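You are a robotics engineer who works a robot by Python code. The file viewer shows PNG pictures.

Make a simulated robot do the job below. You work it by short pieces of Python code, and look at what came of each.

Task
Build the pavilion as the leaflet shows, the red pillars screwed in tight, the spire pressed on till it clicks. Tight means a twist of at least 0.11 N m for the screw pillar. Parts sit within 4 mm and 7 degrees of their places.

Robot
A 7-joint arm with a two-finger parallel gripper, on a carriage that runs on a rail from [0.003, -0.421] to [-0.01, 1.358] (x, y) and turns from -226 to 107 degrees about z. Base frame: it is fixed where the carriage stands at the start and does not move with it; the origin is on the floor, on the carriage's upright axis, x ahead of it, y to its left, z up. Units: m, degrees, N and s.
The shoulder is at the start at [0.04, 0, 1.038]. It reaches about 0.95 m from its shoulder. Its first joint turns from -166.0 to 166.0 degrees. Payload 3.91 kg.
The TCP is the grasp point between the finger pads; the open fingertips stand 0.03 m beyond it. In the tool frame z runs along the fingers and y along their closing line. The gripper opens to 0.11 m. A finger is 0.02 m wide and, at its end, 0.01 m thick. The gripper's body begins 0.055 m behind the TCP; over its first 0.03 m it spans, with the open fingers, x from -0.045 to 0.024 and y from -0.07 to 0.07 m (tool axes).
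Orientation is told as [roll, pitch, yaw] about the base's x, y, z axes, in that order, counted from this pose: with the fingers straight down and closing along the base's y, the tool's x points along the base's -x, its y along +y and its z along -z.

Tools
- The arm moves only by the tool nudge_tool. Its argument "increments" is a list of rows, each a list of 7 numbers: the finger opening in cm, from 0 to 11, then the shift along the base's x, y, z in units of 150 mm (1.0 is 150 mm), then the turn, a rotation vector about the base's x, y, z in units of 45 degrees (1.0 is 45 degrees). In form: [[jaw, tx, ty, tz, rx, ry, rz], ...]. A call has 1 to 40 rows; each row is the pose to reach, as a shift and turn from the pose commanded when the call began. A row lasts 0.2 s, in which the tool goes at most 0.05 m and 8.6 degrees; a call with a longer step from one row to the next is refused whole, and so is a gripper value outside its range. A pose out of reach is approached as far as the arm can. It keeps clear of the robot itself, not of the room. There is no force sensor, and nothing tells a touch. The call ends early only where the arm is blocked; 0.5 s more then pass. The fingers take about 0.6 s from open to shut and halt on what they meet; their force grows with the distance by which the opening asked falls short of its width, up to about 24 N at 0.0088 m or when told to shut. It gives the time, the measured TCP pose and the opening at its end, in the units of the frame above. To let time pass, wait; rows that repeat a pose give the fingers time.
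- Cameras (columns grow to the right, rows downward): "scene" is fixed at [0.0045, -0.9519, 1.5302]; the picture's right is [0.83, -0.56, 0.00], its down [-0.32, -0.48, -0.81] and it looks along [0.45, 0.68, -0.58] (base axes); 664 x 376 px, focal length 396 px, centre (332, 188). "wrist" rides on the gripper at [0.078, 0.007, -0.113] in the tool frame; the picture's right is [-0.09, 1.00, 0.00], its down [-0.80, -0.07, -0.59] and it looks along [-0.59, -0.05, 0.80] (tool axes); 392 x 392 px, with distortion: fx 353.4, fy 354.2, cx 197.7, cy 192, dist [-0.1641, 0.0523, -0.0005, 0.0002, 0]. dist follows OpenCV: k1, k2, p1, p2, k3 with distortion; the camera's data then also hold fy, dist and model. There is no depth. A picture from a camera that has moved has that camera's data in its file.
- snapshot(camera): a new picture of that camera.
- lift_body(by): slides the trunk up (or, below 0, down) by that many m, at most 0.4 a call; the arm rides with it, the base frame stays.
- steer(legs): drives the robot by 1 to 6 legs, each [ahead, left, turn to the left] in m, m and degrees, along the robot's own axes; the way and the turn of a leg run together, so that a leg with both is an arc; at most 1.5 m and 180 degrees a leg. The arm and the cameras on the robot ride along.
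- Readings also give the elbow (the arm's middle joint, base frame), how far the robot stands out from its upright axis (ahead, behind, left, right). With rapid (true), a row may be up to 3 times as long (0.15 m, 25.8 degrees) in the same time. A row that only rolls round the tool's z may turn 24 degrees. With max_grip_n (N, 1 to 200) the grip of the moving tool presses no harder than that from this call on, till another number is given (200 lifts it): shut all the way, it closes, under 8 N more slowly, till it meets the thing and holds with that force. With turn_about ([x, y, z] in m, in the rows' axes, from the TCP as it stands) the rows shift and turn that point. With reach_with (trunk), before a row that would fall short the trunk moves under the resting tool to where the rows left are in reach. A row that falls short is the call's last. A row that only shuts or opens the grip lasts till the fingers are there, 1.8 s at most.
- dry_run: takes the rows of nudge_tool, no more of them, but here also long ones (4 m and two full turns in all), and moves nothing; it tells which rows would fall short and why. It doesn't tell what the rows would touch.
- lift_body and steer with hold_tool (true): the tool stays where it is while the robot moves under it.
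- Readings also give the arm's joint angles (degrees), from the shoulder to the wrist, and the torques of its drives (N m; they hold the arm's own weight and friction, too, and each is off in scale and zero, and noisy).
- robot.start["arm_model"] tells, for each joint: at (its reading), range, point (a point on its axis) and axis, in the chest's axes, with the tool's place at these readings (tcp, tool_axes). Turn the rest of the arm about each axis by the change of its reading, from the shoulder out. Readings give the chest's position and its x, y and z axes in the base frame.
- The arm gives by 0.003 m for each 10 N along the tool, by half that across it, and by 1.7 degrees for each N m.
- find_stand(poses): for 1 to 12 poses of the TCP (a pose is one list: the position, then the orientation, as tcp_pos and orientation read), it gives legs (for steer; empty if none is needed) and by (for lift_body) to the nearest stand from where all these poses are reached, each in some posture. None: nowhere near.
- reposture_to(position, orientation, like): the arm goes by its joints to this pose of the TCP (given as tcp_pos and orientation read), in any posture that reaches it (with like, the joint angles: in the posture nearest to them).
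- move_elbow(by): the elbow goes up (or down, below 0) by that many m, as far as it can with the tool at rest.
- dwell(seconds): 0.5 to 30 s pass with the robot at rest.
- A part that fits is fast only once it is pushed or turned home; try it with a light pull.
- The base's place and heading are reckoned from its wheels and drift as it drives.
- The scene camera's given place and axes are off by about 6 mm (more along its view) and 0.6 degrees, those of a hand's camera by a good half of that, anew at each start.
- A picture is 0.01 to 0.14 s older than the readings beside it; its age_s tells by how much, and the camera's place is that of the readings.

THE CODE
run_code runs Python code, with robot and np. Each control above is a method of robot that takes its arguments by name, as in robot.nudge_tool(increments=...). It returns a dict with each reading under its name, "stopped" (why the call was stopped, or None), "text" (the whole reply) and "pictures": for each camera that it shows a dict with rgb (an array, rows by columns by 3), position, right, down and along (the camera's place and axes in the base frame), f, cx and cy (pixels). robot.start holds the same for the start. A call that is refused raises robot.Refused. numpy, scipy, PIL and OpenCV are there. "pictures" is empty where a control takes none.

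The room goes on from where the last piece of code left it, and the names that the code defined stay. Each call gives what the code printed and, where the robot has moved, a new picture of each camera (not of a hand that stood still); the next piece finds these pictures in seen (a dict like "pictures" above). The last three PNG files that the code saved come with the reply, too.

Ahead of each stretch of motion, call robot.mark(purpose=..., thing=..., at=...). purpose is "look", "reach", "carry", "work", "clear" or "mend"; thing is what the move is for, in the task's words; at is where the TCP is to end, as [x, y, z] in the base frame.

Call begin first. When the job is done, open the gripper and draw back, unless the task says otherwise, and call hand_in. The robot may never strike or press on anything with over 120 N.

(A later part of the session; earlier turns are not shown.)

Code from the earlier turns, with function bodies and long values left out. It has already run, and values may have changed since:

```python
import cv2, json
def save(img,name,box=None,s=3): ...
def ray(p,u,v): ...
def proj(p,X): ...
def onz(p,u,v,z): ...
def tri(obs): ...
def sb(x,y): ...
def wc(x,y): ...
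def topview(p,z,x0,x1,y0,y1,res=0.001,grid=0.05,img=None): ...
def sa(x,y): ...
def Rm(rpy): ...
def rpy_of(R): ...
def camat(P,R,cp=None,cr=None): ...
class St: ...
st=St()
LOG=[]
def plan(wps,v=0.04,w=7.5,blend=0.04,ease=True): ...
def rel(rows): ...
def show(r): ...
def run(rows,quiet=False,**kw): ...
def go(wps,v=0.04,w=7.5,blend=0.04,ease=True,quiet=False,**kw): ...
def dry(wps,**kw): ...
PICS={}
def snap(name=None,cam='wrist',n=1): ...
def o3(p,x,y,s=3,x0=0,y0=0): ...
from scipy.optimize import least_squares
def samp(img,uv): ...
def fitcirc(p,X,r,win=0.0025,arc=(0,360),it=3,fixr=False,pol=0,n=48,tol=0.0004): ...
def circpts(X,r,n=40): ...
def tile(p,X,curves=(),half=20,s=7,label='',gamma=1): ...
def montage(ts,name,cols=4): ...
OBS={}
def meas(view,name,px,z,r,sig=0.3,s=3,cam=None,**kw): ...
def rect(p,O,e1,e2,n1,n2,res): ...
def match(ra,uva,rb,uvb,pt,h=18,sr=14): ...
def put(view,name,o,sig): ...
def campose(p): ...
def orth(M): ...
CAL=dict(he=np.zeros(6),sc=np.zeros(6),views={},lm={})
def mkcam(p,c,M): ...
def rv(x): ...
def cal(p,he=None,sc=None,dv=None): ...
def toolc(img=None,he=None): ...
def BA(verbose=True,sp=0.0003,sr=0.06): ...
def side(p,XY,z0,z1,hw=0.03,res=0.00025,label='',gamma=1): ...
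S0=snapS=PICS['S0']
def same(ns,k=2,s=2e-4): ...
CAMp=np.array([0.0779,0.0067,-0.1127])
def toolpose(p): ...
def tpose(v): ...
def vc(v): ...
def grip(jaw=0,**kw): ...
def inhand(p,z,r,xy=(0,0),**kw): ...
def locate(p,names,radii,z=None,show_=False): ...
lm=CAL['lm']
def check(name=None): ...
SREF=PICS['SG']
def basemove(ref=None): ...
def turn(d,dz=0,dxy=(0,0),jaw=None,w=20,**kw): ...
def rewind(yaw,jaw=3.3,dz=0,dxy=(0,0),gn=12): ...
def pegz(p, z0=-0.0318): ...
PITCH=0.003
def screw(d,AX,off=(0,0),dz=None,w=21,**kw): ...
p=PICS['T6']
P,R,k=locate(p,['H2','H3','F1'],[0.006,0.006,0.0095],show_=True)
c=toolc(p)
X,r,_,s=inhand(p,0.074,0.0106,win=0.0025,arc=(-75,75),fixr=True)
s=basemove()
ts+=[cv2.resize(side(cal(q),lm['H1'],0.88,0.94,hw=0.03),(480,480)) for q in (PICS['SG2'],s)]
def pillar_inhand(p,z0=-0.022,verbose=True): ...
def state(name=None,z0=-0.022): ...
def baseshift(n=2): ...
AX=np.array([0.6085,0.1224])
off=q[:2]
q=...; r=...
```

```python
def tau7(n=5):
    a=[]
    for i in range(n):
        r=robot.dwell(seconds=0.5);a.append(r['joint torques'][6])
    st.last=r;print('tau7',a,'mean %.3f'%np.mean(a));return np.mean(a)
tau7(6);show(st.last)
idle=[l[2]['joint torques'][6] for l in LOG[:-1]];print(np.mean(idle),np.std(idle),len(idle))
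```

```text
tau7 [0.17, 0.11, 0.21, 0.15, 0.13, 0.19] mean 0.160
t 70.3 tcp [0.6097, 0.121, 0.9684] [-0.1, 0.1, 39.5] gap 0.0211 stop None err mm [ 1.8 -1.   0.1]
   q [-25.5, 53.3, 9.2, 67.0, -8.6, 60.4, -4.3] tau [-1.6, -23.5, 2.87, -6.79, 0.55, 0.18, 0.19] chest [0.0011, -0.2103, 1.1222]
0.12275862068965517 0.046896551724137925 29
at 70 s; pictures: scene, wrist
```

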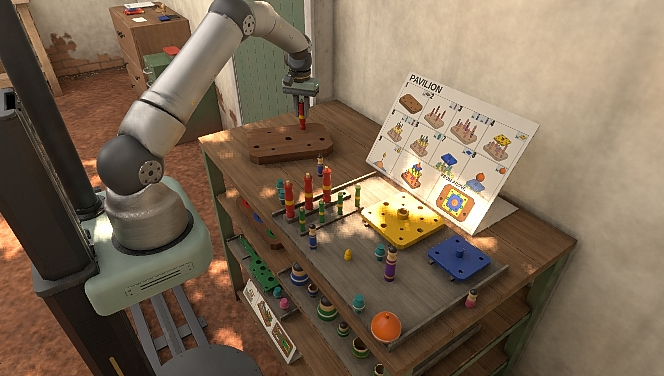

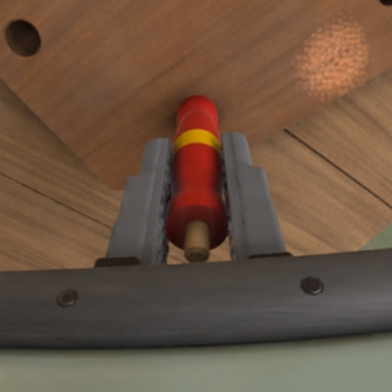

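```python
r=screw(-30,AX,off,quiet=True,dz=-0.0002);print(r['joint torques'],r['orientation'],baseshift());tau7(4);q,W=state('V2')
def pegtile(p,label=''):
    c=toolc(p);t=tile(c,[-0.0007,0,-0.029],half=22,s=7,label='').astype(float)
    m=t[80:260,100:210].mean((0,1));s=t[80:260,100:210].std();t=np.clip((t-m)/s*50+128,0,255).astype(np.uint8);cv2.putText(t,label,(3,14),0,0.5,(255,0,255),1);return t
montage([pegtile(PICS[v],v) for v in ['U3','U4','U5','U6','V','V0','V1','V2']],'a.png',4)
```

```text
[-0.7, -23.24, 1.16, -6.4, 0.35, 0.03, 0.15] [0.1, 0.0, 10.0] [-0.5 -0.2 -1.2  0.1]
tau7 [0.1, 0.14, 0.12, 0.04] mean 0.100
  in hand [ -1.45   0.04 -22.79] shoulder world [0.609  0.1228 0.9911]
at 74 s; pictures: scene, wrist, a.png
```

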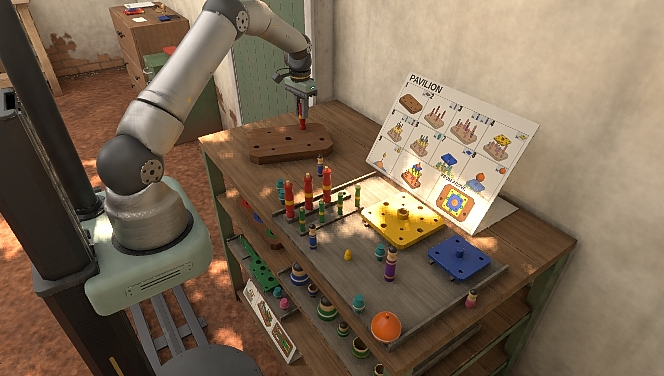

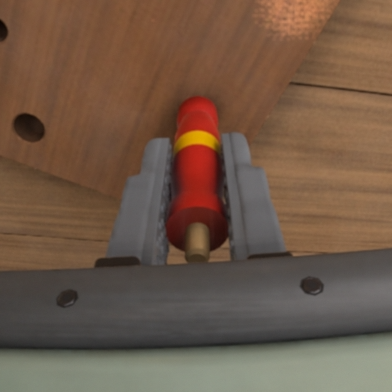

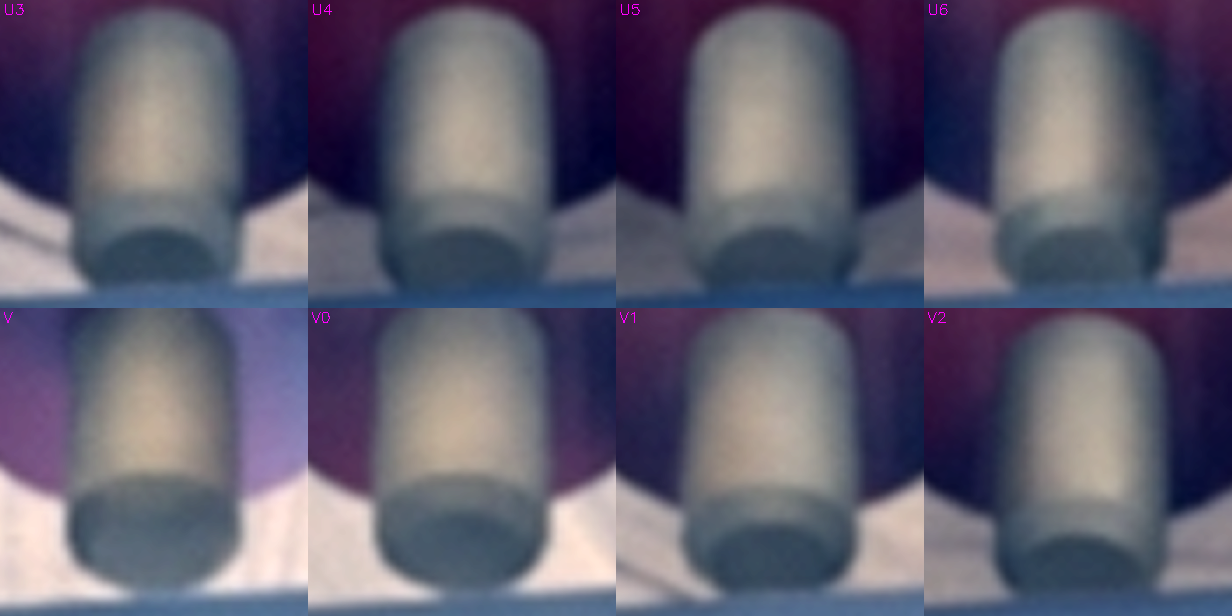

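```python
def slow(step,n,**kw):
    t0=st.last['time']
    rows=[np.r_[st.P,st.rpy+[0,0,step*(i+1)],st.jaw] for i in range(n)]
    r=run(rows,quiet=True,**kw);print('dt %.1f'%(r['time']-t0),'yaw cmd',st.rpy[2],'read',r['orientation'][2],'q7',r['joint angles'][6],'tau7',r['joint torques'][6],'gap',r['finger_gap']);return r['joint torques'][6]
for i in range(3): slow(-0.5,4,max_grip_n=20)
print(baseshift())
for i in range(3): slow(-1.0,4)
print(baseshift());q,W=state('V3')
```

```text
dt 1.1 yaw cmd 8.0 read 7.9 q7 23.8 tau7 0.28 gap 0.0211
dt 0.9 yaw cmd 6.0 read 6.3 q7 25.2 tau7 0.31 gap 0.0211
dt 0.9 yaw cmd 4.0 read 4.5 q7 26.8 tau7 0.25 gap 0.0211
[-0.6 -0.2 -0.7 -0.2]
dt 1.2 yaw cmd 0.0 read 0.0 q7 30.8 tau7 0.34 gap 0.0211
dt 1.0 yaw cmd -4.0 read -3.7 q7 34.1 tau7 0.3 gap 0.0211
dt 1.0 yaw cmd -8.0 read -7.6 q7 37.4 tau7 0.28 gap 0.0211
[-0.5 -0.2 -1.3  0. ]
  in hand [ -1.19   0.03 -22.9 ] shoulder world [0.6093 0.1232 0.9904]
at 80 s; pictures: scene, wrist
```

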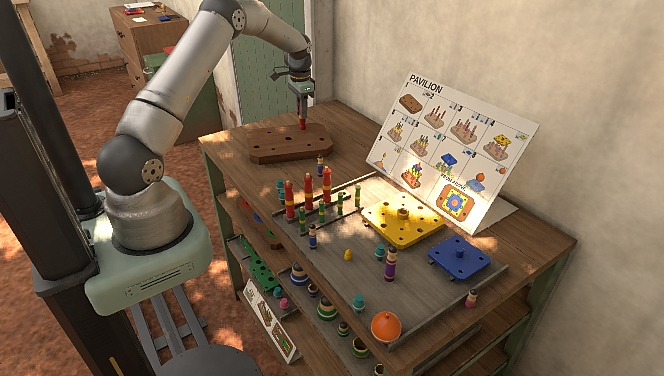

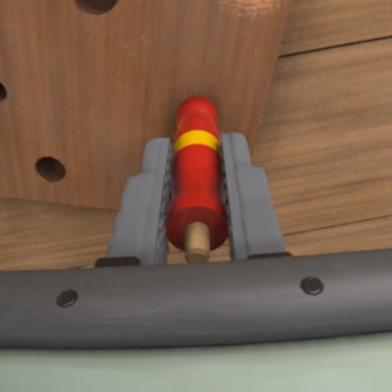

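```python
def tighten(angs,**kw):
    t0=st.last['time'];c=np.cumsum(angs)
    rows=[np.r_[st.P,st.rpy+[0,0,-a],st.jaw] for a in c]
    r=run(rows,quiet=True,**kw);print('dt %.1f'%(r['time']-t0),'yaw cmd',st.rpy[2],'read',r['orientation'][2],'q7',r['joint angles'][6],'tau7',r['joint torques'][6],'gap',r['finger_gap']);return r['joint torques'][6]
tighten([2,4,4,2,1,0.5,0.5],max_grip_n=200)
for i in range(3): tighten([0.5,0.5])
print(baseshift(4));p=snap('V4');P,R,k=locate(p,['H3','F1','HC'],[0.006,0.0095,0.0113],show_=True);print(P,rpy_of(R))
```

```text
dt 1.5 yaw cmd -22.0 read -21.6 q7 49.8 tau7 0.32 gap 0.0209
dt 0.7 yaw cmd -23.0 read -22.8 q7 50.9 tau7 0.34 gap 0.0209
dt 0.5 yaw cmd -24.0 read -23.4 q7 51.5 tau7 0.4 gap 0.0209
dt 0.6 yaw cmd -25.0 read -24.6 q7 52.5 tau7 0.4 gap 0.0209
[-0.1 -0.4 -0.8 -0.1]
   H3 [ 0.26 -0.59  0.  ] 6.05 0.94
   F1 [-0.01 -0.61  0.  ] 9.38 1.0
   HC [ 0.15 -0.36  0.  ] 11.44 0.85
[0.6072 0.1228 0.9678] [ -0.0532   0.0981 -24.5682]
at 83 s; pictures: scene, wrist
```

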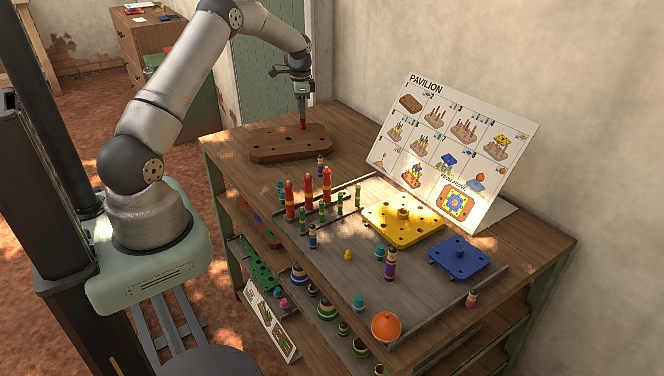

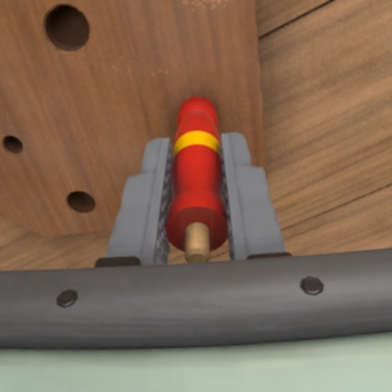

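```python
def addholes(v,items):
    c=cal(PICS[v]);lm=CAL['lm']
    for n,r in items:
        X=lm[n] if n in lm else GUESS[n]
        uv=proj(c,X)[0]
        if not(12<uv[0]<380 and 12<uv[1]<245): continue
        Y,rr,rms,sh=fitcirc(c,X,r,pol=1,win=0.003)
        if sh>0.72 and abs(rr-r)<0.0007: OBS[(v,n)]=(*proj(c,Y)[0],0.3);print('  ',v,n,np.round((Y-X)*1e3,1)[:2],round(rr*1e3,2),round(sh,2))
GUESS={'H4':lm['H2']+lm['H3']-lm['H1'],'F2':onz(cal(S0),*sb(106,166)[1:],0.8935)}
BASEH=[('H2',0.006),('H3',0.006),('H4',0.006),('F1',0.0094),('F2',0.0094),('HC',0.0113)]
for v in ['V4','T2','U7','V2']: addholes(v,BASEH)
BA(False,sp=0.0006);lm=CAL['lm']
for n in ['H1','H2','H3','HC','F1','R3','R2']: print(n,lm[n],CAL['sd'][n]*1e3)
T=np.r_[lm['R3'][:2],0.959]
robot.mark(purpose='clear',thing='red pillar',at=list(st.P+[0,0,0.08]))
grip(4.2,quiet=True)
robot.mark(purpose='reach',thing='red pillar',at=list(T))
go([(st.P+[0,0,0.10],st.rpy+[0,0,15],4.2),(T+[0,0,0.105],[0,0,132],4.2),(T,[0,0,135],4.2)],blend=0.035,w=8.2)
p=snap('D2',n=2);pillar_inhand(p,-0.02)
```

```text
V4 H3 [ 0.3 -0.6] 6.05 0.94
   V4 F1 [-0.  -0.6] 9.38 1.0
   V4 HC [ 0.1 -0.4] 11.44 0.85
   T2 H2 [-0.6 -0.1] 6.5 0.77
   T2 F1 [0.1 0.8] 9.32 0.85
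   U7 F1 [-0.7 -0.8] 9.38 0.85
   V2 F1 [0.6 0.3] 9.47 1.0
chi2 38.59026252786659 dof 102
he mm [1.6206 0.5688 2.0268] +- [0.4869 0.4496 1.4771] deg [-0.093   0.1366 -0.0696] +- [0.095  0.1231 0.1099]
sc [-3.7814 -0.8073  1.7562] [-0.489   0.2207 -0.49  ] tip [0.026  0.0094]
tips [[0.2, 0.3], [0.7, 0.1], [-1.3, -0.1], [-0.9, 1.1]]
H1 [0.6083 0.1223 0.8941] [0.3392 0.3355 1.7723]
H2 [0.5006 0.1625 0.8941] [0.5306 0.3751 1.7624]
H3 [0.5681 0.0145 0.8941] [0.3358 0.4454 1.7526]
HC [0.5346 0.0886 0.8941] [0.4001 0.3892 1.7507]
F1 [0.6244 0.0233 0.8941] [0.2856 0.4178 1.7454]
R3 [ 0.4616 -0.2505  0.9789] [0.4272 0.4013 1.5836]
R2 [ 0.4055 -0.2509  0.9789] [0.5507 0.454  1.5917]
t 88.8 tcp [0.4612, -0.2512, 0.9593] [0.1, 0.0, 134.7] gap 0.042 stop None err mm [-0.4 -0.7  0.3]
   q [22.5, 27.0, 19.9, 122.0, -16.4, 33.6, -125.6] tau [-0.43, -15.14, 1.74, -5.49, 0.03, -0.15, 0.15] chest [0.001, -0.2102, 1.1222]
  in hand mm [ -1.2    0.41 -20.34] shares 0.79 1.0
at 89 s; pictures: scene, wrist
```

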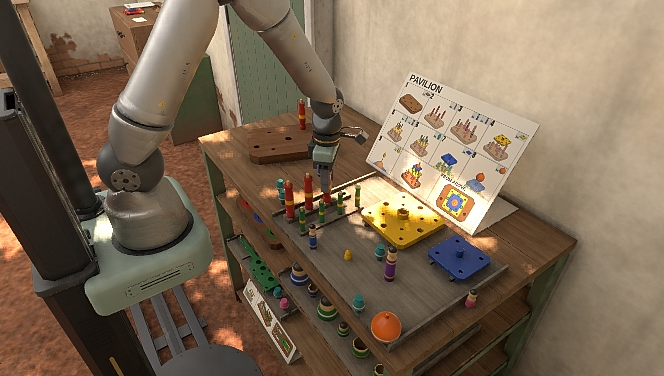

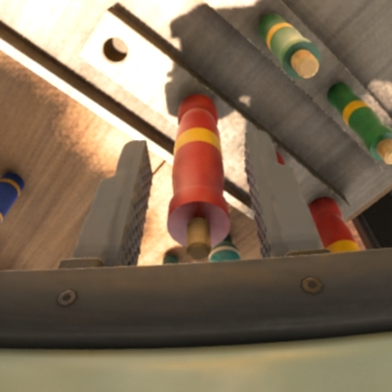

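```python
grip(0,quiet=True)
H=lm['H2'].copy()
robot.mark(purpose='carry',thing='red pillar',at=[H[0],H[1],0.978])
q=pillar_inhand(snap('E2',n=2),-0.02)
Y0=228
Tg=np.r_[H[:2]-(Rm([0,0,Y0])@np.r_[q[:2],0])[:2],1.022]
wp=[(st.P+[0,0,0.11],st.rpy+[0,0,5],None),(Tg+[0,0,0.05],[0,0,Y0-2],None),(Tg,[0,0,Y0],None)]
dry(wp,blend=0.04)
go(wp,blend=0.04);print([l for l in st.last['text'].split('\n') if 'allow' in l])
p=snap('G_2',n=2);q=pillar_inhand(p,-0.02)
addholes('G_2',BASEH)
```

```text
in hand mm [ -1.07   0.14 -20.51] shares 0.77 1.0
17 every row is in reach
t 93.4 tcp [0.5041, 0.163, 1.0208] [0.0, 0.2, -132.1] gap 0.0208 stop None err mm [ 2.9 -0.4 -1.2]
   q [-11.8, 47.2, 43.7, 83.9, -34.7, 62.8, -165.7] tau [-0.11, -21.56, 5.75, -6.58, 0.14, -0.14, 0.19] chest [0.0012, -0.2101, 1.1222]
["joints allow a turn about the tool's z of: [360.0, -20.0]"]
  in hand mm [ -1.12  -0.07 -20.23] shares 0.77 0.73
   G_2 H2 [-1.1  0.1] 6.04 0.75
   G_2 HC [-1.1 -0.9] 11.51 0.83
at 93 s; pictures: scene, wrist
```

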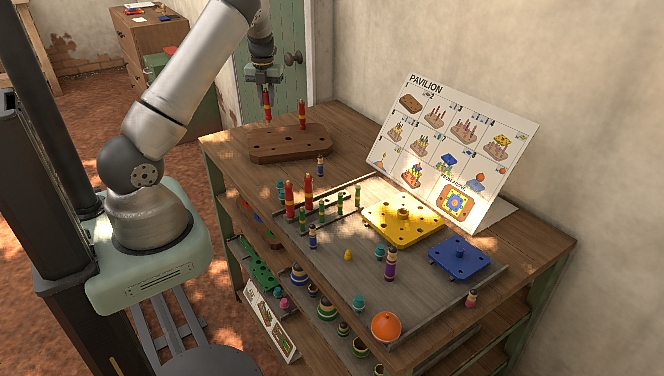

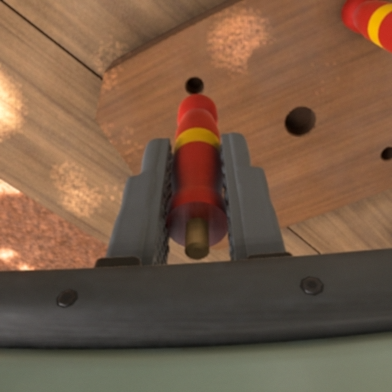

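```python
def holeoff(p,X,r,tipt):
    """offset (world xy) from the held part's tip to the hole, seen in this picture"""
    c=cal(p);P,R=p['_tp'];Y,rr,rms,sh=fitcirc(c,X,r,pol=1,win=0.003)
    tip=P+R@np.array(tipt);print('  hole',Y,'r %.2f share %.2f'%(rr*1e3,sh),'hole-tip',np.round((Y-tip)*1e3,1));return Y-tip
tipt=np.array([q[0]-0.0001,q[1],q[2]+0.0972+0.012])
d=holeoff(p,H,0.006,tipt)
go([(st.P+[d[0],d[1],d[2]+0.003],None,None)],v=0.025)
p=snap('G_2b',n=2);P,R,k=locate(p,['HC','H3'],[0.0114,0.006],show_=True);print(k,(P-st.P)*1e3,'hole-tip',(H-P-R@tipt)*1e3)
```

```text
hole [0.4995 0.1626 0.8941] r 6.04 share 0.75 hole-tip [ -2.6  -0.1 -37.6]
t 94.6 tcp [0.4994, 0.1622, 0.9855] [0.0, 0.2, -132.1] gap 0.0208 stop None err mm [ 0.8 -1.1 -1.9]
   q [-12.4, 49.3, 42.2, 85.9, -36.5, 59.0, -164.2] tau [-0.46, -21.76, 5.43, -6.03, 0.09, -0.19, 0.17] chest [0.001, -0.2101, 1.1222]
   HC [-1.24 -0.06  0.  ] 11.38 0.83
1 [ 2.0131 -0.5712 -1.7123] hole-tip [ 0.666   0.3627 -2.5934]
at 95 s; pictures: scene, wrist
```

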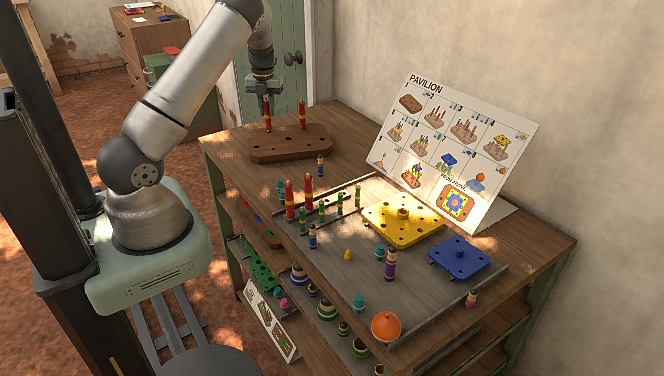

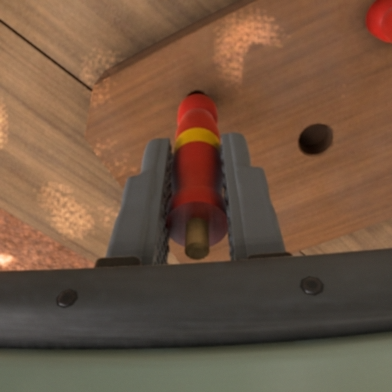

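```python
def screw(d,AX,off=(0,0),dz=None,w=21,nb=7,tail=None,**kw):
    dz=PITCH*d/360 if dz is None else dz
    rows=plan([(st.P+[0,0,dz],st.rpy+[0,0,d],None)],w=w)
    if tail: rows=np.vstack([rows]+[rows[-1]+[0,0,0,0,0,-a,0] for a in np.cumsum(tail)])
    n=len(rows);e0=st.P[:2]-(np.array(AX[:2])-(Rm(st.rpy)@np.r_[off[0],off[1],0])[:2])
    for i,r in enumerate(rows):
        tgt=np.array(AX[:2])-(Rm(r[3:6])@np.r_[off[0],off[1],0])[:2]
        r[:2]=tgt+e0*max(0,1-(i+1)/min(nb,n))
    return run(rows,**kw)
robot.mark(purpose='work',thing='red pillar',at=[H[0],H[1],0.970])
P0=st.P.copy()
go([(P0+[0.0006,0.0003,-0.002],None,None),(P0+[0.0006,0.0003,-0.008],None,None)],v=0.004,blend=0.001)
q,W=state('I2',-0.02)
```

```text
t 95.8 tcp [0.5012, 0.1629, 0.9801] [0.0, 0.1, -132.1] gap 0.0208 stop None err mm [ 2.  -0.7  0.7]
   q [-12.7, 49.9, 42.0, 85.7, -36.8, 58.6, -164.0] tau [-0.85, -20.29, 5.45, -6.05, 0.27, 0.32, 0.04] chest [0.001, -0.2102, 1.1222]
  in hand [ -0.97   0.05 -20.51] shoulder world [0.5    0.1626 1.0007]
at 96 s; pictures: scene, wrist
```

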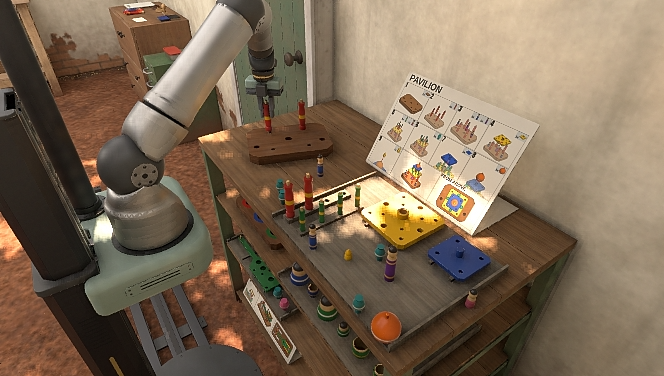

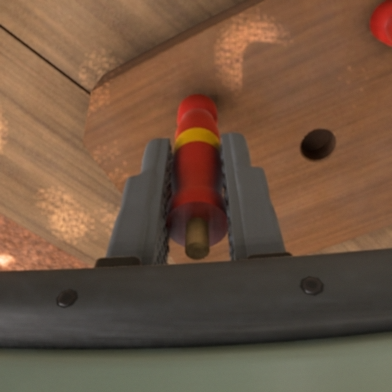

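```python
AX=np.array([0.5002,0.1626])
print(robot.dry_run(increments=rel(plan([(st.P+[0,0,-0.003],st.rpy+[0,0,-380],None)],w=21)))['text'])
screw(-378,AX,(-0.0009,0),dz=-0.003,tail=[1,0.5,0.5]);print([l for l in st.last['text'].split('\n') if 'allow' in l])
q,W=state('I2b',-0.02);print(baseshift())
```

```text
every row is in reach
t 100.9 tcp [0.5, 0.162, 0.9767] [0.0, 0.0, -152.1] gap 0.0208 stop None err mm [-1.  -1.   0.3]
   q [-66.6, 51.2, -43.9, 85.5, 39.1, 59.4, 165.2] tau [1.17, -20.98, -5.79, -6.26, 0.09, -0.75, 0.13] chest [0.0007, -0.2102, 1.1228]
["joints allow a turn about the tool's z of: [20.0, -360.0]"]
  in hand [ -1.18   0.05 -20.31] shoulder world [0.4996 0.1623 0.9969]
[-0.7  0.5 -0.6  0. ]
at 101 s; pictures: scene, wrist
```

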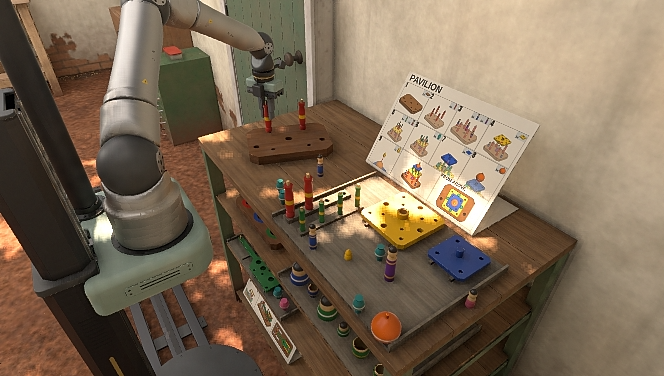

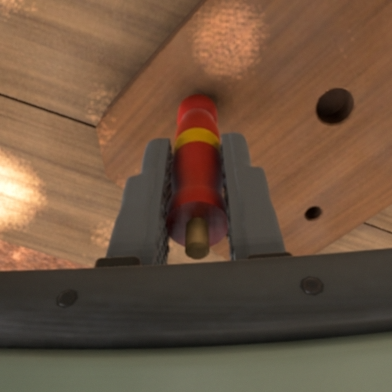

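```python
addholes('I2b',BASEH)
rewind(228,dxy=AX-st.P[:2]+[-0.0008,0.0005],dz=0.001,gn=200)
q,W=state('I2c',-0.02)
screw(-378,AX,q[:2]+[0.0002,0],dz=-0.004,tail=[1,0.5,0.5])
q,W=state('I2d',-0.02);print(baseshift())
```

```text
I2b H4 [-1.3 -0.5] 5.79 0.79
   I2b HC [-1.2 -0.4] 11.35 0.92
t 106.4 tcp [0.5006, 0.163, 0.977] [0.0, 0.0, -132.1] gap 0.0209 stop None err mm [ 1.2 -0.1 -0.4]
   q [-12.5, 50.4, 42.5, 85.7, -37.5, 58.8, -163.5] tau [-0.44, -22.18, 6.02, -6.49, 0.03, -0.58, 0.15] chest [0.0009, -0.2103, 1.1226]
  in hand [ -0.16   0.06 -18.86] shoulder world [0.5002 0.1631 0.9955]
t 111.4 tcp [0.4997, 0.1628, 0.9743] [0.0, 0.0, -152.2] gap 0.0209 stop None err mm [-0.4  0.2  0.9]
   q [-66.5, 51.1, -43.6, 85.6, 38.8, 59.1, 165.4] tau [0.71, -19.81, -5.67, -6.79, 0.37, -1.06, 0.11] chest [0.0005, -0.2104, 1.1222]
  in hand [ -0.28   0.04 -18.97] shoulder world [0.4998 0.1632 0.9931]
[-0.8  0.8 -0.5  0.5]
at 111 s; pictures: scene, wrist
```

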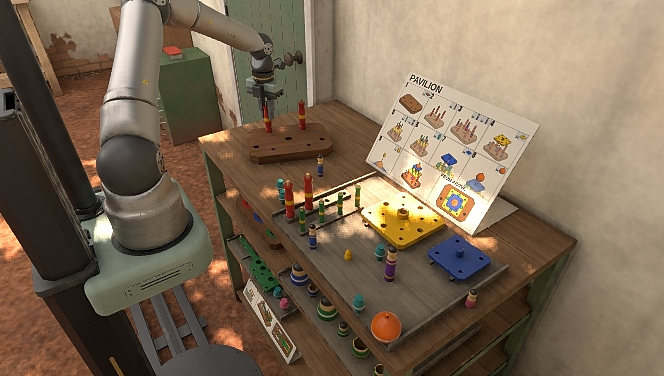

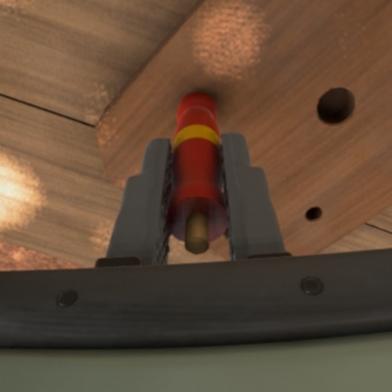

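```python
AX=np.array([0.4999,0.1629])
rewind(228,dxy=AX-st.P[:2]+[-0.0005,0.0002],dz=0.001,gn=200)
q,W=state('I2e',-0.02)
def laststroke(AX,off,fast=285,dz=-0.0032,slowrows=(10,8,6,5,5,5,5,5,4,3,2,1,0.5,0.5)):
    n=int(np.ceil((fast-21)/21));steps=[7,14]+[(fast-21)/n]*n+list(slowrows);c=np.cumsum(steps)
    e0=st.P[:2]-(np.array(AX[:2])-(Rm(st.rpy)@np.r_[off[0],off[1],0])[:2]);rows=[]
    for i,a in enumerate(c):
        rpy=st.rpy+[0,0,-a];xy=np.array(AX[:2])-(Rm(rpy)@np.r_[off[0],off[1],0])[:2]+e0*max(0,1-(i+1)/7)
        rows.append(np.r_[xy,st.P[2]+dz*min(1,a/310),rpy,st.jaw])
    return run(rows)
laststroke(AX,q[:2]+[0.0002,0])
q,W=state('I2f',-0.02);print(st.rpy,baseshift())
```

```text
t 116.9 tcp [0.5009, 0.1632, 0.9726] [0.1, 0.0, -132.2] gap 0.0209 stop None err mm [ 1.5  0.1 -1.8]
   q [-12.6, 50.7, 42.4, 85.8, -38.1, 58.5, -162.9] tau [-0.84, -21.8, 5.59, -6.17, 0.23, -0.06, 0.16] chest [0.001, -0.2102, 1.1227]
  in hand [ -0.58   0.12 -20.1 ] shoulder world [0.5002 0.1634 0.9929]
t 123.5 tcp [0.5003, 0.1636, 0.9703] [0.0, 0.0, -117.1] gap 0.021 stop None err mm [ 0.3  0.3 -0.9]
   q [-62.6, 48.8, -36.6, 86.0, 32.8, 56.2, 134.0] tau [-0.15, -25.05, -5.16, -7.64, 0.2, -0.08, 0.27] chest [0.0027, -0.2104, 1.1217]
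  in hand [ -0.21  -0.08 -19.99] shoulder world [0.4998 0.1633 0.9904]
[   0.    0. -117.] [-0.6  0.4 -0.3  0.4]
at 124 s; pictures: scene, wrist
```

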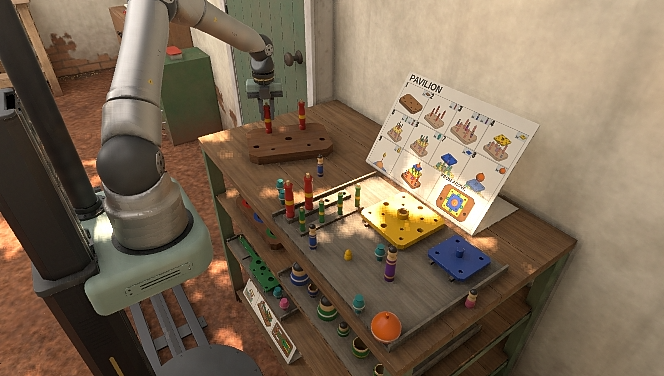

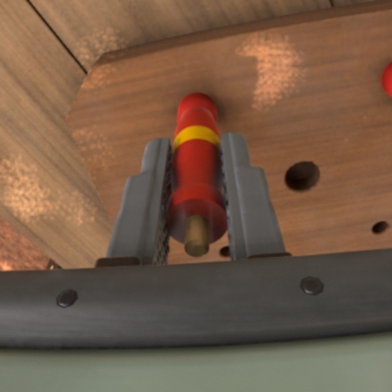

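```python
tighten([3,5,6,5,4,2,1,0.5,0.5])
for i in range(2): tighten([0.5,0.5])
q,W=state('I2g',-0.02);print(baseshift())
```

```text
dt 1.9 yaw cmd -144.00000000000006 read -143.6 q7 157.5 tau7 0.33 gap 0.021
dt 0.6 yaw cmd -145.00000000000006 read -144.6 q7 158.4 tau7 0.35 gap 0.021
dt 0.6 yaw cmd -146.00000000000006 read -145.8 q7 159.3 tau7 0.34 gap 0.021
  in hand [ -1.52  -0.13 -18.95] shoulder world [0.5003 0.1635 0.9894]
[ 0.5  2.3 -0.2  0.3]
at 127 s; pictures: scene, wrist
```

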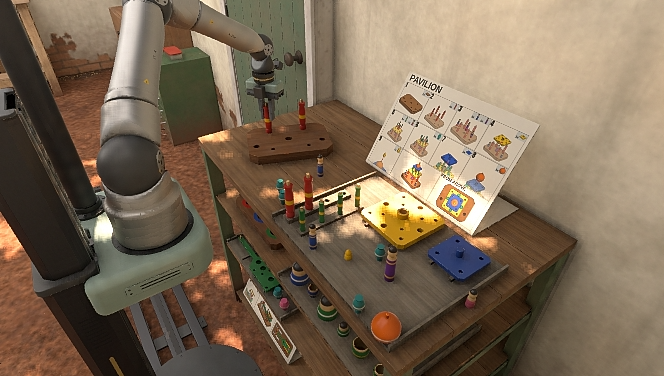

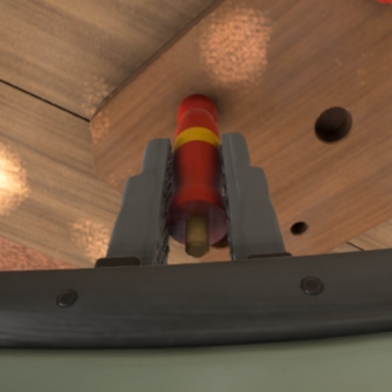

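```python
def fetch_red(XY,yaw,name):
    T=np.r_[XY[:2],0.959]
    robot.mark(purpose='clear',thing='red pillar',at=list(st.P+[0,0,0.08]))
    grip(4.2,quiet=True)
    robot.mark(purpose='reach',thing='red pillar',at=list(T))
    go([(st.P+[0,0,0.10],st.rpy+[0,0,20],4.2),(T+[0,0,0.105],[0,0,yaw-5],4.2),(T,[0,0,yaw],4.2)],blend=0.035,w=8.2)
    p=snap(name,n=2);return pillar_inhand(p,-0.02)
q=fetch_red(lm['R2'],45,'D3')
SREF=snap('SREF2','scene',n=4)
```

```text
t 133.6 tcp [0.4069, -0.2514, 0.9579] [-0.1, 0.3, 44.5] gap 0.042 stop None err mm [ 1.4 -0.5 -1.1]
   q [-13.8, 21.9, -22.6, 132.1, 16.7, 28.9, -66.6] tau [-0.23, -13.55, -0.7, -5.02, 0.17, -0.09, 0.09] chest [0.0022, -0.2106, 1.1213]
  in hand mm [ -1.06   0.75 -20.54] shares 0.94 1.0
at 134 s; pictures: scene, wrist
```

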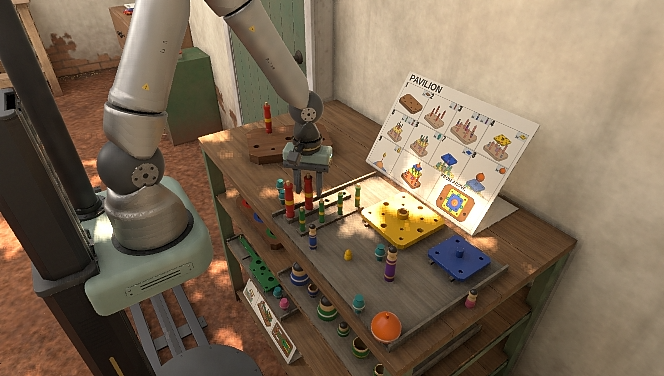

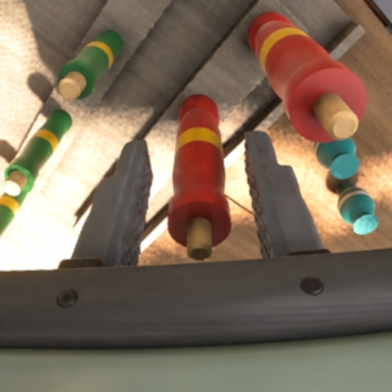

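```python
SREF=PICS['SG']
ts=[];c=cal(PICS['D3'])
meas('D3','R2',lm['R2'],0,0.0106,cam=c,win=0.0015)
meas('D3','R1',(327*3,104*3),0.979,0.0106,cam=c,win=0.0015)
meas('D3','R1p',(344*3,125*3),0.9906,0.0038,cam=c,win=0.001)
meas('D3','G2p',(69*3,89*3),0.9486,0.0039,cam=c,win=0.001)
meas('D3','T1',lm['T1'],0,0.0085,cam=c,win=0.002);meas('D3','T2',lm['T2'],0,0.0085,cam=c,win=0.002)
c=cal(PICS['D2'])
meas('D2','R3',lm['R3'],0,0.0106,cam=c,win=0.0015);meas('D2','G3p',lm['G3p'],0,0.0039,cam=c,win=0.0012)
montage(ts,'a.png',4)
R1xy=onz(cal(PICS['D3']),*OBS[('D3','R1')][:2],0.979)
def carry_red(H,Y0,name):
    grip(0,quiet=True,max_grip_n=200)
    robot.mark(purpose='carry',thing='red pillar',at=[H[0],H[1],0.978])
    q=pillar_inhand(snap(n=2),-0.02)
    Tg=np.r_[H[:2]-(Rm([0,0,Y0])@np.r_[q[:2],0])[:2],1.023]
    wp=[(st.P+[0,0,0.11],st.rpy+[0,0,20],None),(Tg+[0,0,0.05],[0,0,Y0-4],None),(Tg,[0,0,Y0],None)]
    rows=plan(wp,w=8.2);t=robot.dry_run(increments=rel(rows))['text']
    if 'every row' not in t: print(t);return
    run(rows);print([l for l in st.last['text'].split('\n') if 'allow' in l])
    p=snap(name,n=2);q=pillar_inhand(p,-0.02)
    tipt=np.array([q[0]-0.0001,q[1],q[2]+0.0972+0.012])
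    return q,tipt,holeoff(p,H,0.006,tipt)
H=lm['H3']+[-0.001,0.0005,0]
q,tipt,d=carry_red(H,212,'G_3')
```

```text
D3 R2 [ 0.406  -0.2505  0.9789] r 0.0108 rms 0.10 share 0.92
D3 R1 [ 0.3501 -0.2507  0.979 ] r 0.0110 rms 0.08 share 0.81
D3 R1p [ 0.3501 -0.2506  0.9906] r 0.0040 rms 0.07 share 0.94
D3 G2p [ 0.4065 -0.3104  0.9486] r 0.0040 rms 0.19 share 0.92
D3 T1 [ 0.3709 -0.1721  0.9031] r 0.0085 rms 0.14 share 0.98
D3 T2 [ 0.3885 -0.1245  0.9031] r 0.0085 rms 0.13 share 1.00
D2 R3 [ 0.4605 -0.2505  0.9789] r 0.0109 rms 0.11 share 0.79
D2 G3p [ 0.461  -0.3103  0.9485] r 0.0043 rms 0.16 share 0.77
  in hand mm [ -0.18  -0.03 -20.32] shares 0.9 0.96
t 139.5 tcp [0.5654, 0.016, 1.0231] [-0.1, 0.3, -148.3] gap 0.021 stop None err mm [-1.9  0.9  0.1]
   q [-1.3, 40.3, 32.6, 89.3, -24.4, 57.2, -170.9] tau [-0.57, -20.63, 3.8, -6.71, 0.28, -0.12, 0.1] chest [0.0017, -0.2109, 1.1221]
["joints allow a turn about the tool's z of: [360.0, -20.0]"]
  in hand mm [ -0.32   0.02 -20.27] shares 0.77 0.81
  hole [0.5678 0.0139 0.8941] r 6.11 share 0.83 hole-tip [  1.1  -2.2 -40.1]
at 139 s; pictures: scene, wrist, a.png
```

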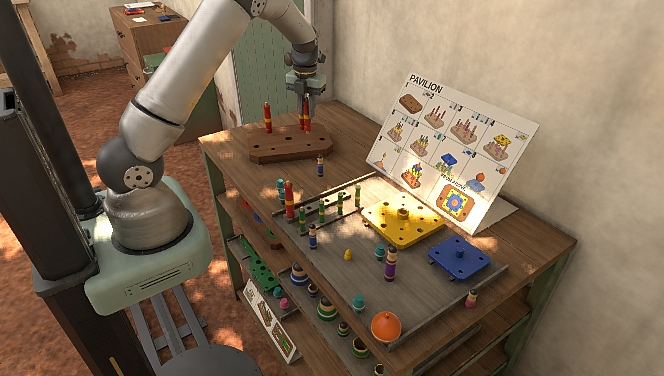

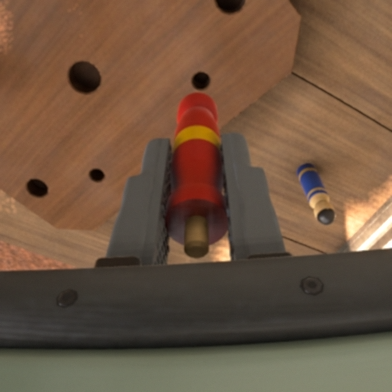

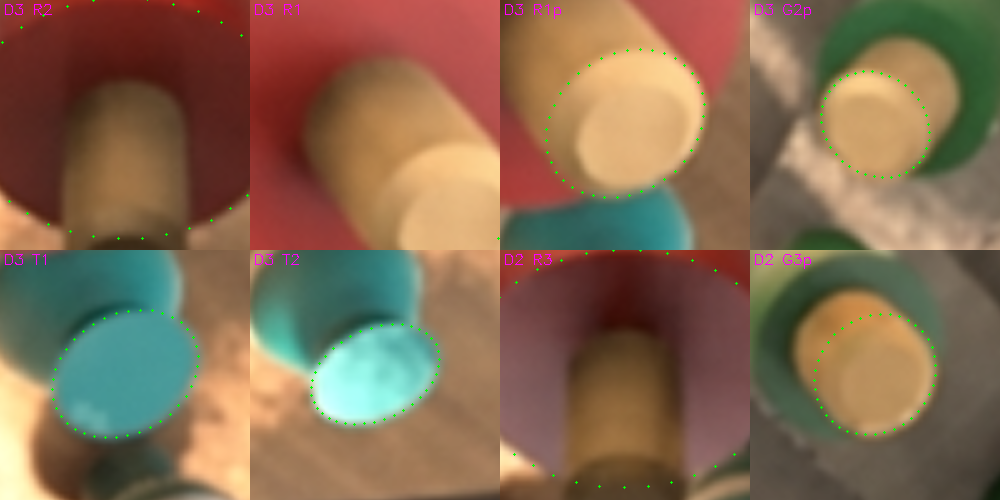

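```python
def refholes(p,items):
    c=cal(p);out={}
    for n,X,r in items:
        uv=proj(c,X)[0]
        if not(12<uv[0]<380 and 12<uv[1]<245): continue
        Y,rr,rms,sh=fitcirc(c,X,r,pol=1,win=0.004)
        Y,rr,rms,sh=fitcirc(c,Y,r,pol=1,win=0.002)
        if sh>0.7 and abs(rr-r)<0.0007: out[n]=(Y,r)
    print('  refs',{n:np.round(v[0][:2],4).tolist() for n,v in out.items()});return out
def base_items(): return [(n,lm[n] if n in lm else GUESS[n],r) for n,r in BASEH]
def lower_red(view,hn,d,tipt):
    refs=refholes(PICS[view],base_items());Hh=refs[hn][0];o=[v for n,v in refs.items() if n!=hn]
    go([(st.P+[d[0]*0.8,d[1]*0.8,d[2]+0.003],None,None)],v=0.025)
    p=snap(view+'b',n=2);P,R,k=locate(p,[v[0] for v in o],[v[1] for v in o]);e=Hh-P-R@tipt;print(k,(P-st.P)*1e3,'hole-tip',e*1e3)
    return refs,e
def seat_red(e,name):
    P0=st.P.copy();s=e[:2]*0.75
    go([(P0+[s[0],s[1],e[2]+0.001],None,None),(P0+[s[0],s[1],e[2]-0.0055],None,None)],v=0.004,blend=0.001)
    return state(name,-0.02)
refs3,e=lower_red('G_3','H3',d,tipt)
if np.abs(e[:2]).max()<0.0025:
    robot.mark(purpose='work',thing='red pillar',at=[H[0],H[1],0.970])
    q,W=seat_red(e,'I3')
```

```text
refs {'H3': [0.5678, 0.0139], 'H4': [0.4592, 0.0549], 'F2': [0.4229, 0.0986], 'HC': [0.5347, 0.0881]}
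t 140.7 tcp [0.5676, 0.0129, 0.9839] [0.0, 0.3, -148.3] gap 0.021 stop None err mm [-0.6 -0.5 -2. ]
   q [2.4, 45.3, 37.8, 90.5, -32.1, 55.1, -165.9] tau [-0.27, -20.35, 4.49, -7.22, 0.14, 0.02, 0.03] chest [0.0014, -0.2104, 1.1213]
2 [ 0.0849 -0.267  -1.2053] hole-tip [-0.5233  0.7271 -1.6342]
t 141.9 tcp [0.5673, 0.0128, 0.978] [0.0, 0.3, -148.3] gap 0.021 stop None err mm [-0.5 -1.1 -0.8]
   q [2.0, 45.9, 37.5, 90.6, -32.4, 54.5, -165.5] tau [-1.23, -20.7, 5.62, -7.38, 0.23, -0.54, 0.07] chest [0.0014, -0.2107, 1.1213]
  in hand [ -0.08   0.07 -20.6 ] shoulder world [0.5677 0.0135 0.9983]
at 142 s; pictures: scene, wrist
```

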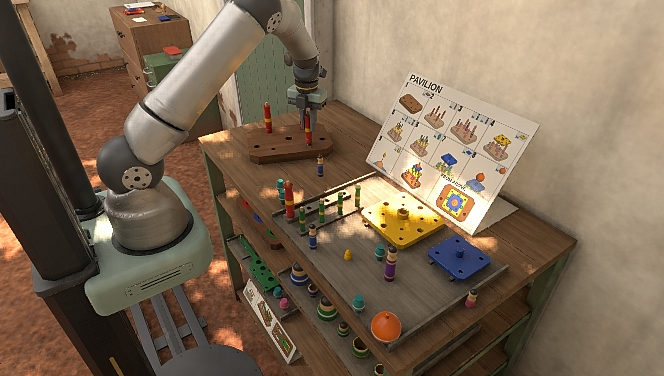

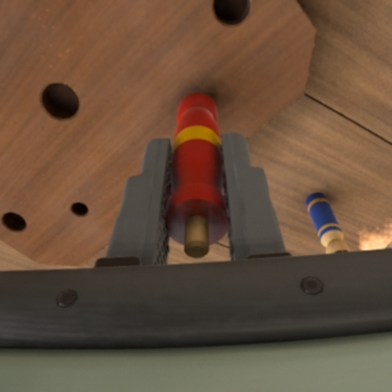

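```python
AX=np.array([0.5677,0.0137])
def stroke(AX,off,dz,d=-378,pre=0):
    rows=plan([(st.P+[0,0,dz],st.rpy+[0,0,d],None)],w=21);n=len(rows)
    e0=st.P[:2]-(np.array(AX[:2])-(Rm(st.rpy)@np.r_[off[0],off[1],0])[:2])
    for i,r in enumerate(rows):
        r[:2]=np.array(AX[:2])-(Rm(r[3:6])@np.r_[off[0],off[1],0])[:2]+e0*max(0,1-(i+1)/7)
        r[2]+=pre*min(1,(i+1)/2)
    t=robot.dry_run(increments=rel(rows))['text']
    if 'every row' not in t: raise RuntimeError(t)
    return run(rows)
stroke(AX,q[:2]+[0.0002,0],-0.003,pre=-0.0012)
q,W=state('I3b',-0.02);print(baseshift())
```

```text
t 146.5 tcp [0.569, 0.013, 0.9745] [0.0, 0.2, -166.5] gap 0.021 stop None err mm [ 1.4 -0.7 -0.1]
   q [-54.9, 50.8, -49.0, 90.8, 43.2, 58.6, 159.5] tau [-1.51, -18.19, -4.1, -6.06, 0.65, -0.26, 0.14] chest [0.0012, -0.2108, 1.1213]
  in hand [ -0.04   0.11 -20.6 ] shoulder world [0.5683 0.0133 0.9952]
[ 0.9  1.7  0.4 -0.2]
at 146 s; pictures: scene, wrist
```

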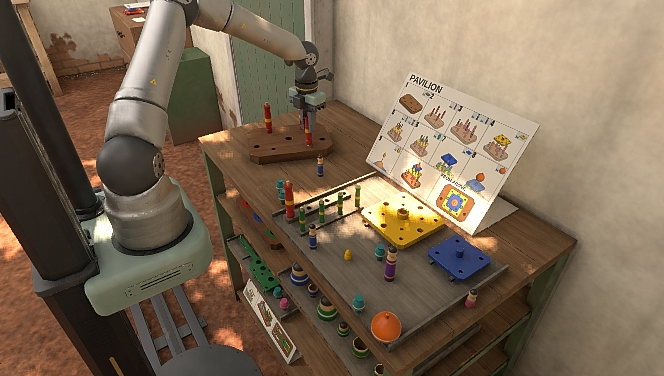

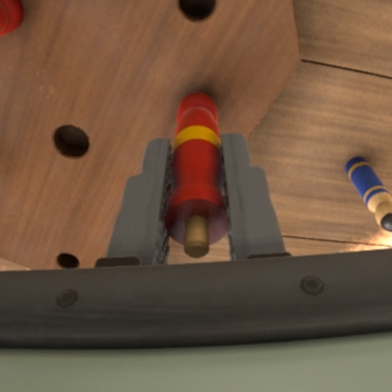

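```python
AX=np.array([0.5681,0.0135])
rewind(212,dxy=AX-st.P[:2]+[0.0002,0.0003],dz=0.001,gn=200)
q,W=state('I3c',-0.02)
stroke(AX,q[:2]+[0.0002,0],-0.0035)
q,W=state('I3d',-0.02);print(baseshift())
rewind(212,dxy=AX-st.P[:2]+[0.0002,0.0003],dz=0.001,gn=21)
q,W=state('I3e',-0.02)
laststroke(AX,q[:2]+[0.0002,0],fast=295,dz=-0.0035,slowrows=(13,10,8,7,6,6,6,5,5,4,3,2,1,0.5,0.5))
q,W=state('I3f',-0.02);print(st.rpy,baseshift())
```

```text
t 151.9 tcp [0.568, 0.0148, 0.976] [0.1, 0.1, -148.1] gap 0.0206 stop None err mm [-0.3  1.   0.4]
   q [2.8, 46.8, 38.9, 90.4, -34.0, 55.0, -164.7] tau [-0.86, -20.41, 5.84, -6.45, 0.28, 0.01, 0.13] chest [0.0015, -0.2103, 1.1232]
  in hand [ -1.1    0.07 -20.66] shoulder world [0.5678 0.0143 0.9964]
t 156.5 tcp [0.5698, 0.0135, 0.9731] [-0.1, 0.1, -166.2] gap 0.0205 stop None err mm [ 0.8 -0.3  1. ]
   q [-54.4, 51.0, -48.4, 90.4, 43.1, 58.5, 159.5] tau [-0.5, -19.77, -4.79, -5.16, 0.33, -0.28, 0.09] chest [0.0014, -0.2103, 1.1231]
  in hand [ -1.42   0.04 -20.4 ] shoulder world [0.5681 0.014  0.9933]
[ 0.8  1.9  0.4 -0.3]
t 162.1 tcp [0.5695, 0.0136, 0.9727] [0.0, 0.0, -148.1] gap 0.0212 stop None err mm [ 1.2 -0.2 -0.4]
   q [2.3, 46.9, 38.0, 90.3, -33.4, 54.5, -165.1] tau [0.02, -20.59, 4.95, -6.34, 0.17, 0.03, 0.02] chest [0.0016, -0.2102, 1.1237]
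  in hand [ -1.51   0.05 -20.8 ] shoulder world [0.5685 0.0132 0.9938]
t 168.6 tcp [0.5702, 0.0148, 0.9697] [0.0, 0.4, -159.9] gap 0.0212 stop None err mm [0.9 0.8 0.1]
   q [-54.0, 51.1, -47.8, 90.4, 42.9, 57.8, 153.2] tau [-0.11, -20.59, -5.52, -5.62, 0.36, 0.03, 0.38] chest [0.0016, -0.2102, 1.123]
  in hand [ -3.37  -0.04 -19.83] shoulder world [0.5671 0.0136 0.9896]
[   0.    0. -160.] [ 0.8  1.6  0.3 -0.3]
at 169 s; pictures: scene, wrist
```

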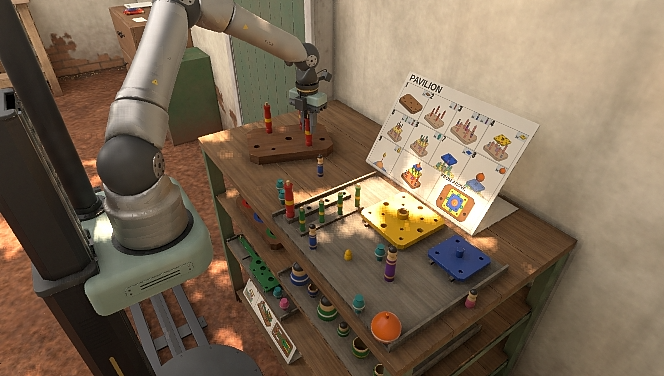

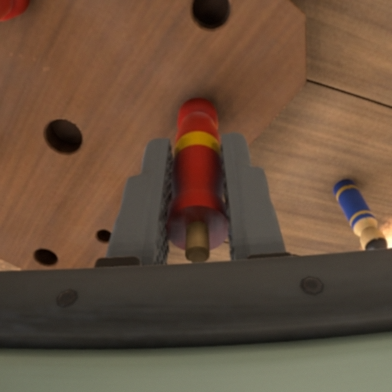

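```python
a=[tighten([0.7,0.6,0.5]) for i in range(2)]
if np.mean(a+[0.38])>0.27:
    q=fetch_red(R1xy,45,'D4')
```

```text
dt 0.7 yaw cmd -161.80000000000007 read -161.4 q7 154.4 tau7 0.25 gap 0.0212
dt 0.8 yaw cmd -163.60000000000008 read -163.2 q7 156.0 tau7 0.37 gap 0.0212
t 177.2 tcp [0.3522, -0.2502, 0.957] [0.1, 0.4, 44.9] gap 0.0419 stop None err mm [ 2.1  0.5 -2. ]
   q [-18.4, 17.3, -27.7, 141.5, 18.9, 24.6, -70.5] tau [0.38, -10.96, -0.27, -4.35, 0.19, -0.06, 0.08] chest [0.0015, -0.2103, 1.1234]
  in hand mm [  0.95  -0.45 -21.19] shares 0.92 1.0
at 177 s; pictures: scene, wrist
```

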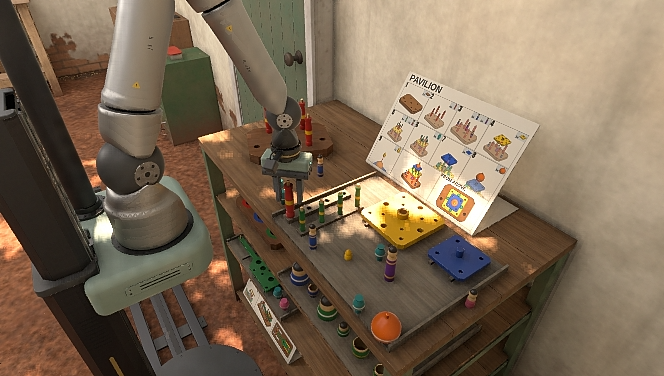

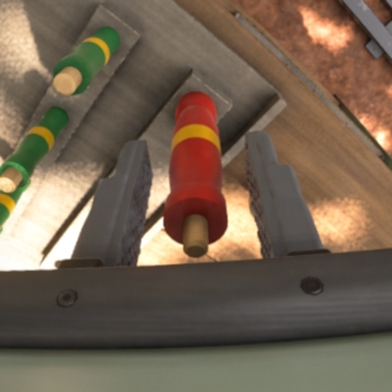

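```python
ts=[];c=cal(PICS['D4'])
meas('D4','G1p',(65*3,84*3),0.9486,0.004,cam=c,win=0.001)
H=refs3['H4'][0].copy()
q,tipt,d=carry_red(H,220,'G_4')
GUESS['H4']=H
```

```text
D4 G1p [ 0.3506 -0.3111  0.9486] r 0.0040 rms 0.16 share 1.00
  in hand mm [  1.21  -0.08 -21.36] shares 0.81 1.0
t 183.4 tcp [0.4585, 0.055, 1.0229] [0.0, 0.2, -140.0] gap 0.0213 stop None err mm [ 0.2  0.9 -0.1]
   q [-7.4, 30.0, 32.1, 106.4, -20.5, 49.3, -170.3] tau [-0.18, -17.4, 2.77, -6.6, 0.19, -0.15, 0.03] chest [0.0015, -0.2104, 1.1229]
["joints allow a turn about the tool's z of: [360.0, -30.0]"]
  in hand mm [  1.03  -0.09 -20.89] shares 0.52 0.9
  hole [0.4596 0.0544 0.8936] r 6.30 share 0.73 hole-tip [  0.1  -1.  -41.2]
at 183 s; pictures: scene, wrist
```

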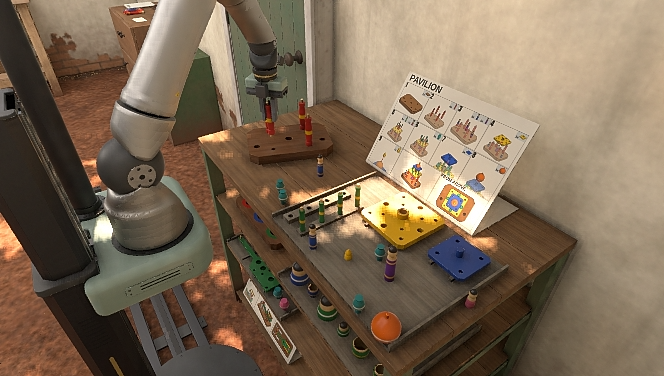

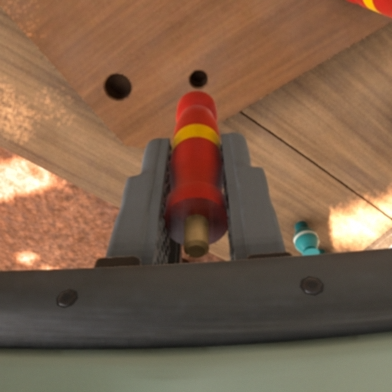

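```python
GUESS['F2']=refs3['F2'][0].copy()
refs4,e=lower_red('G_4','H4',d,tipt)
if np.abs(e[:2]).max()<0.0025:
    robot.mark(purpose='work',thing='red pillar',at=[H[0],H[1],0.970])
    q,W=seat_red(e,'I4')
```

```text
refs {'H4': [0.4599, 0.0544], 'F2': [0.4233, 0.098]}
t 184.5 tcp [0.4592, 0.0539, 0.9821] [0.1, 0.2, -140.0] gap 0.0213 stop None err mm [ 0.8  0.7 -2.7]
   q [-3.8, 35.4, 36.9, 107.8, -28.9, 46.1, -163.8] tau [-0.37, -18.1, 3.78, -5.87, 0.18, -0.09, 0.13] chest [0.0016, -0.2101, 1.1227]
1 [ 0.5085  0.3553 -1.3541] hole-tip [ 0.0963  0.0973 -1.5728]
t 185.5 tcp [0.4578, 0.0534, 0.9782] [0.0, 0.3, -140.0] gap 0.0213 stop None err mm [-0.7  0.1  0.5]
   q [-4.2, 36.0, 36.4, 108.2, -29.5, 45.2, -163.3] tau [0.43, -18.13, 4.46, -7.05, 0.08, -0.27, 0.05] chest [0.0013, -0.2104, 1.1227]
  in hand [  1.34  -0.04 -21.62] shoulder world [0.4587 0.0542 0.9993]
at 185 s; pictures: scene, wrist
```

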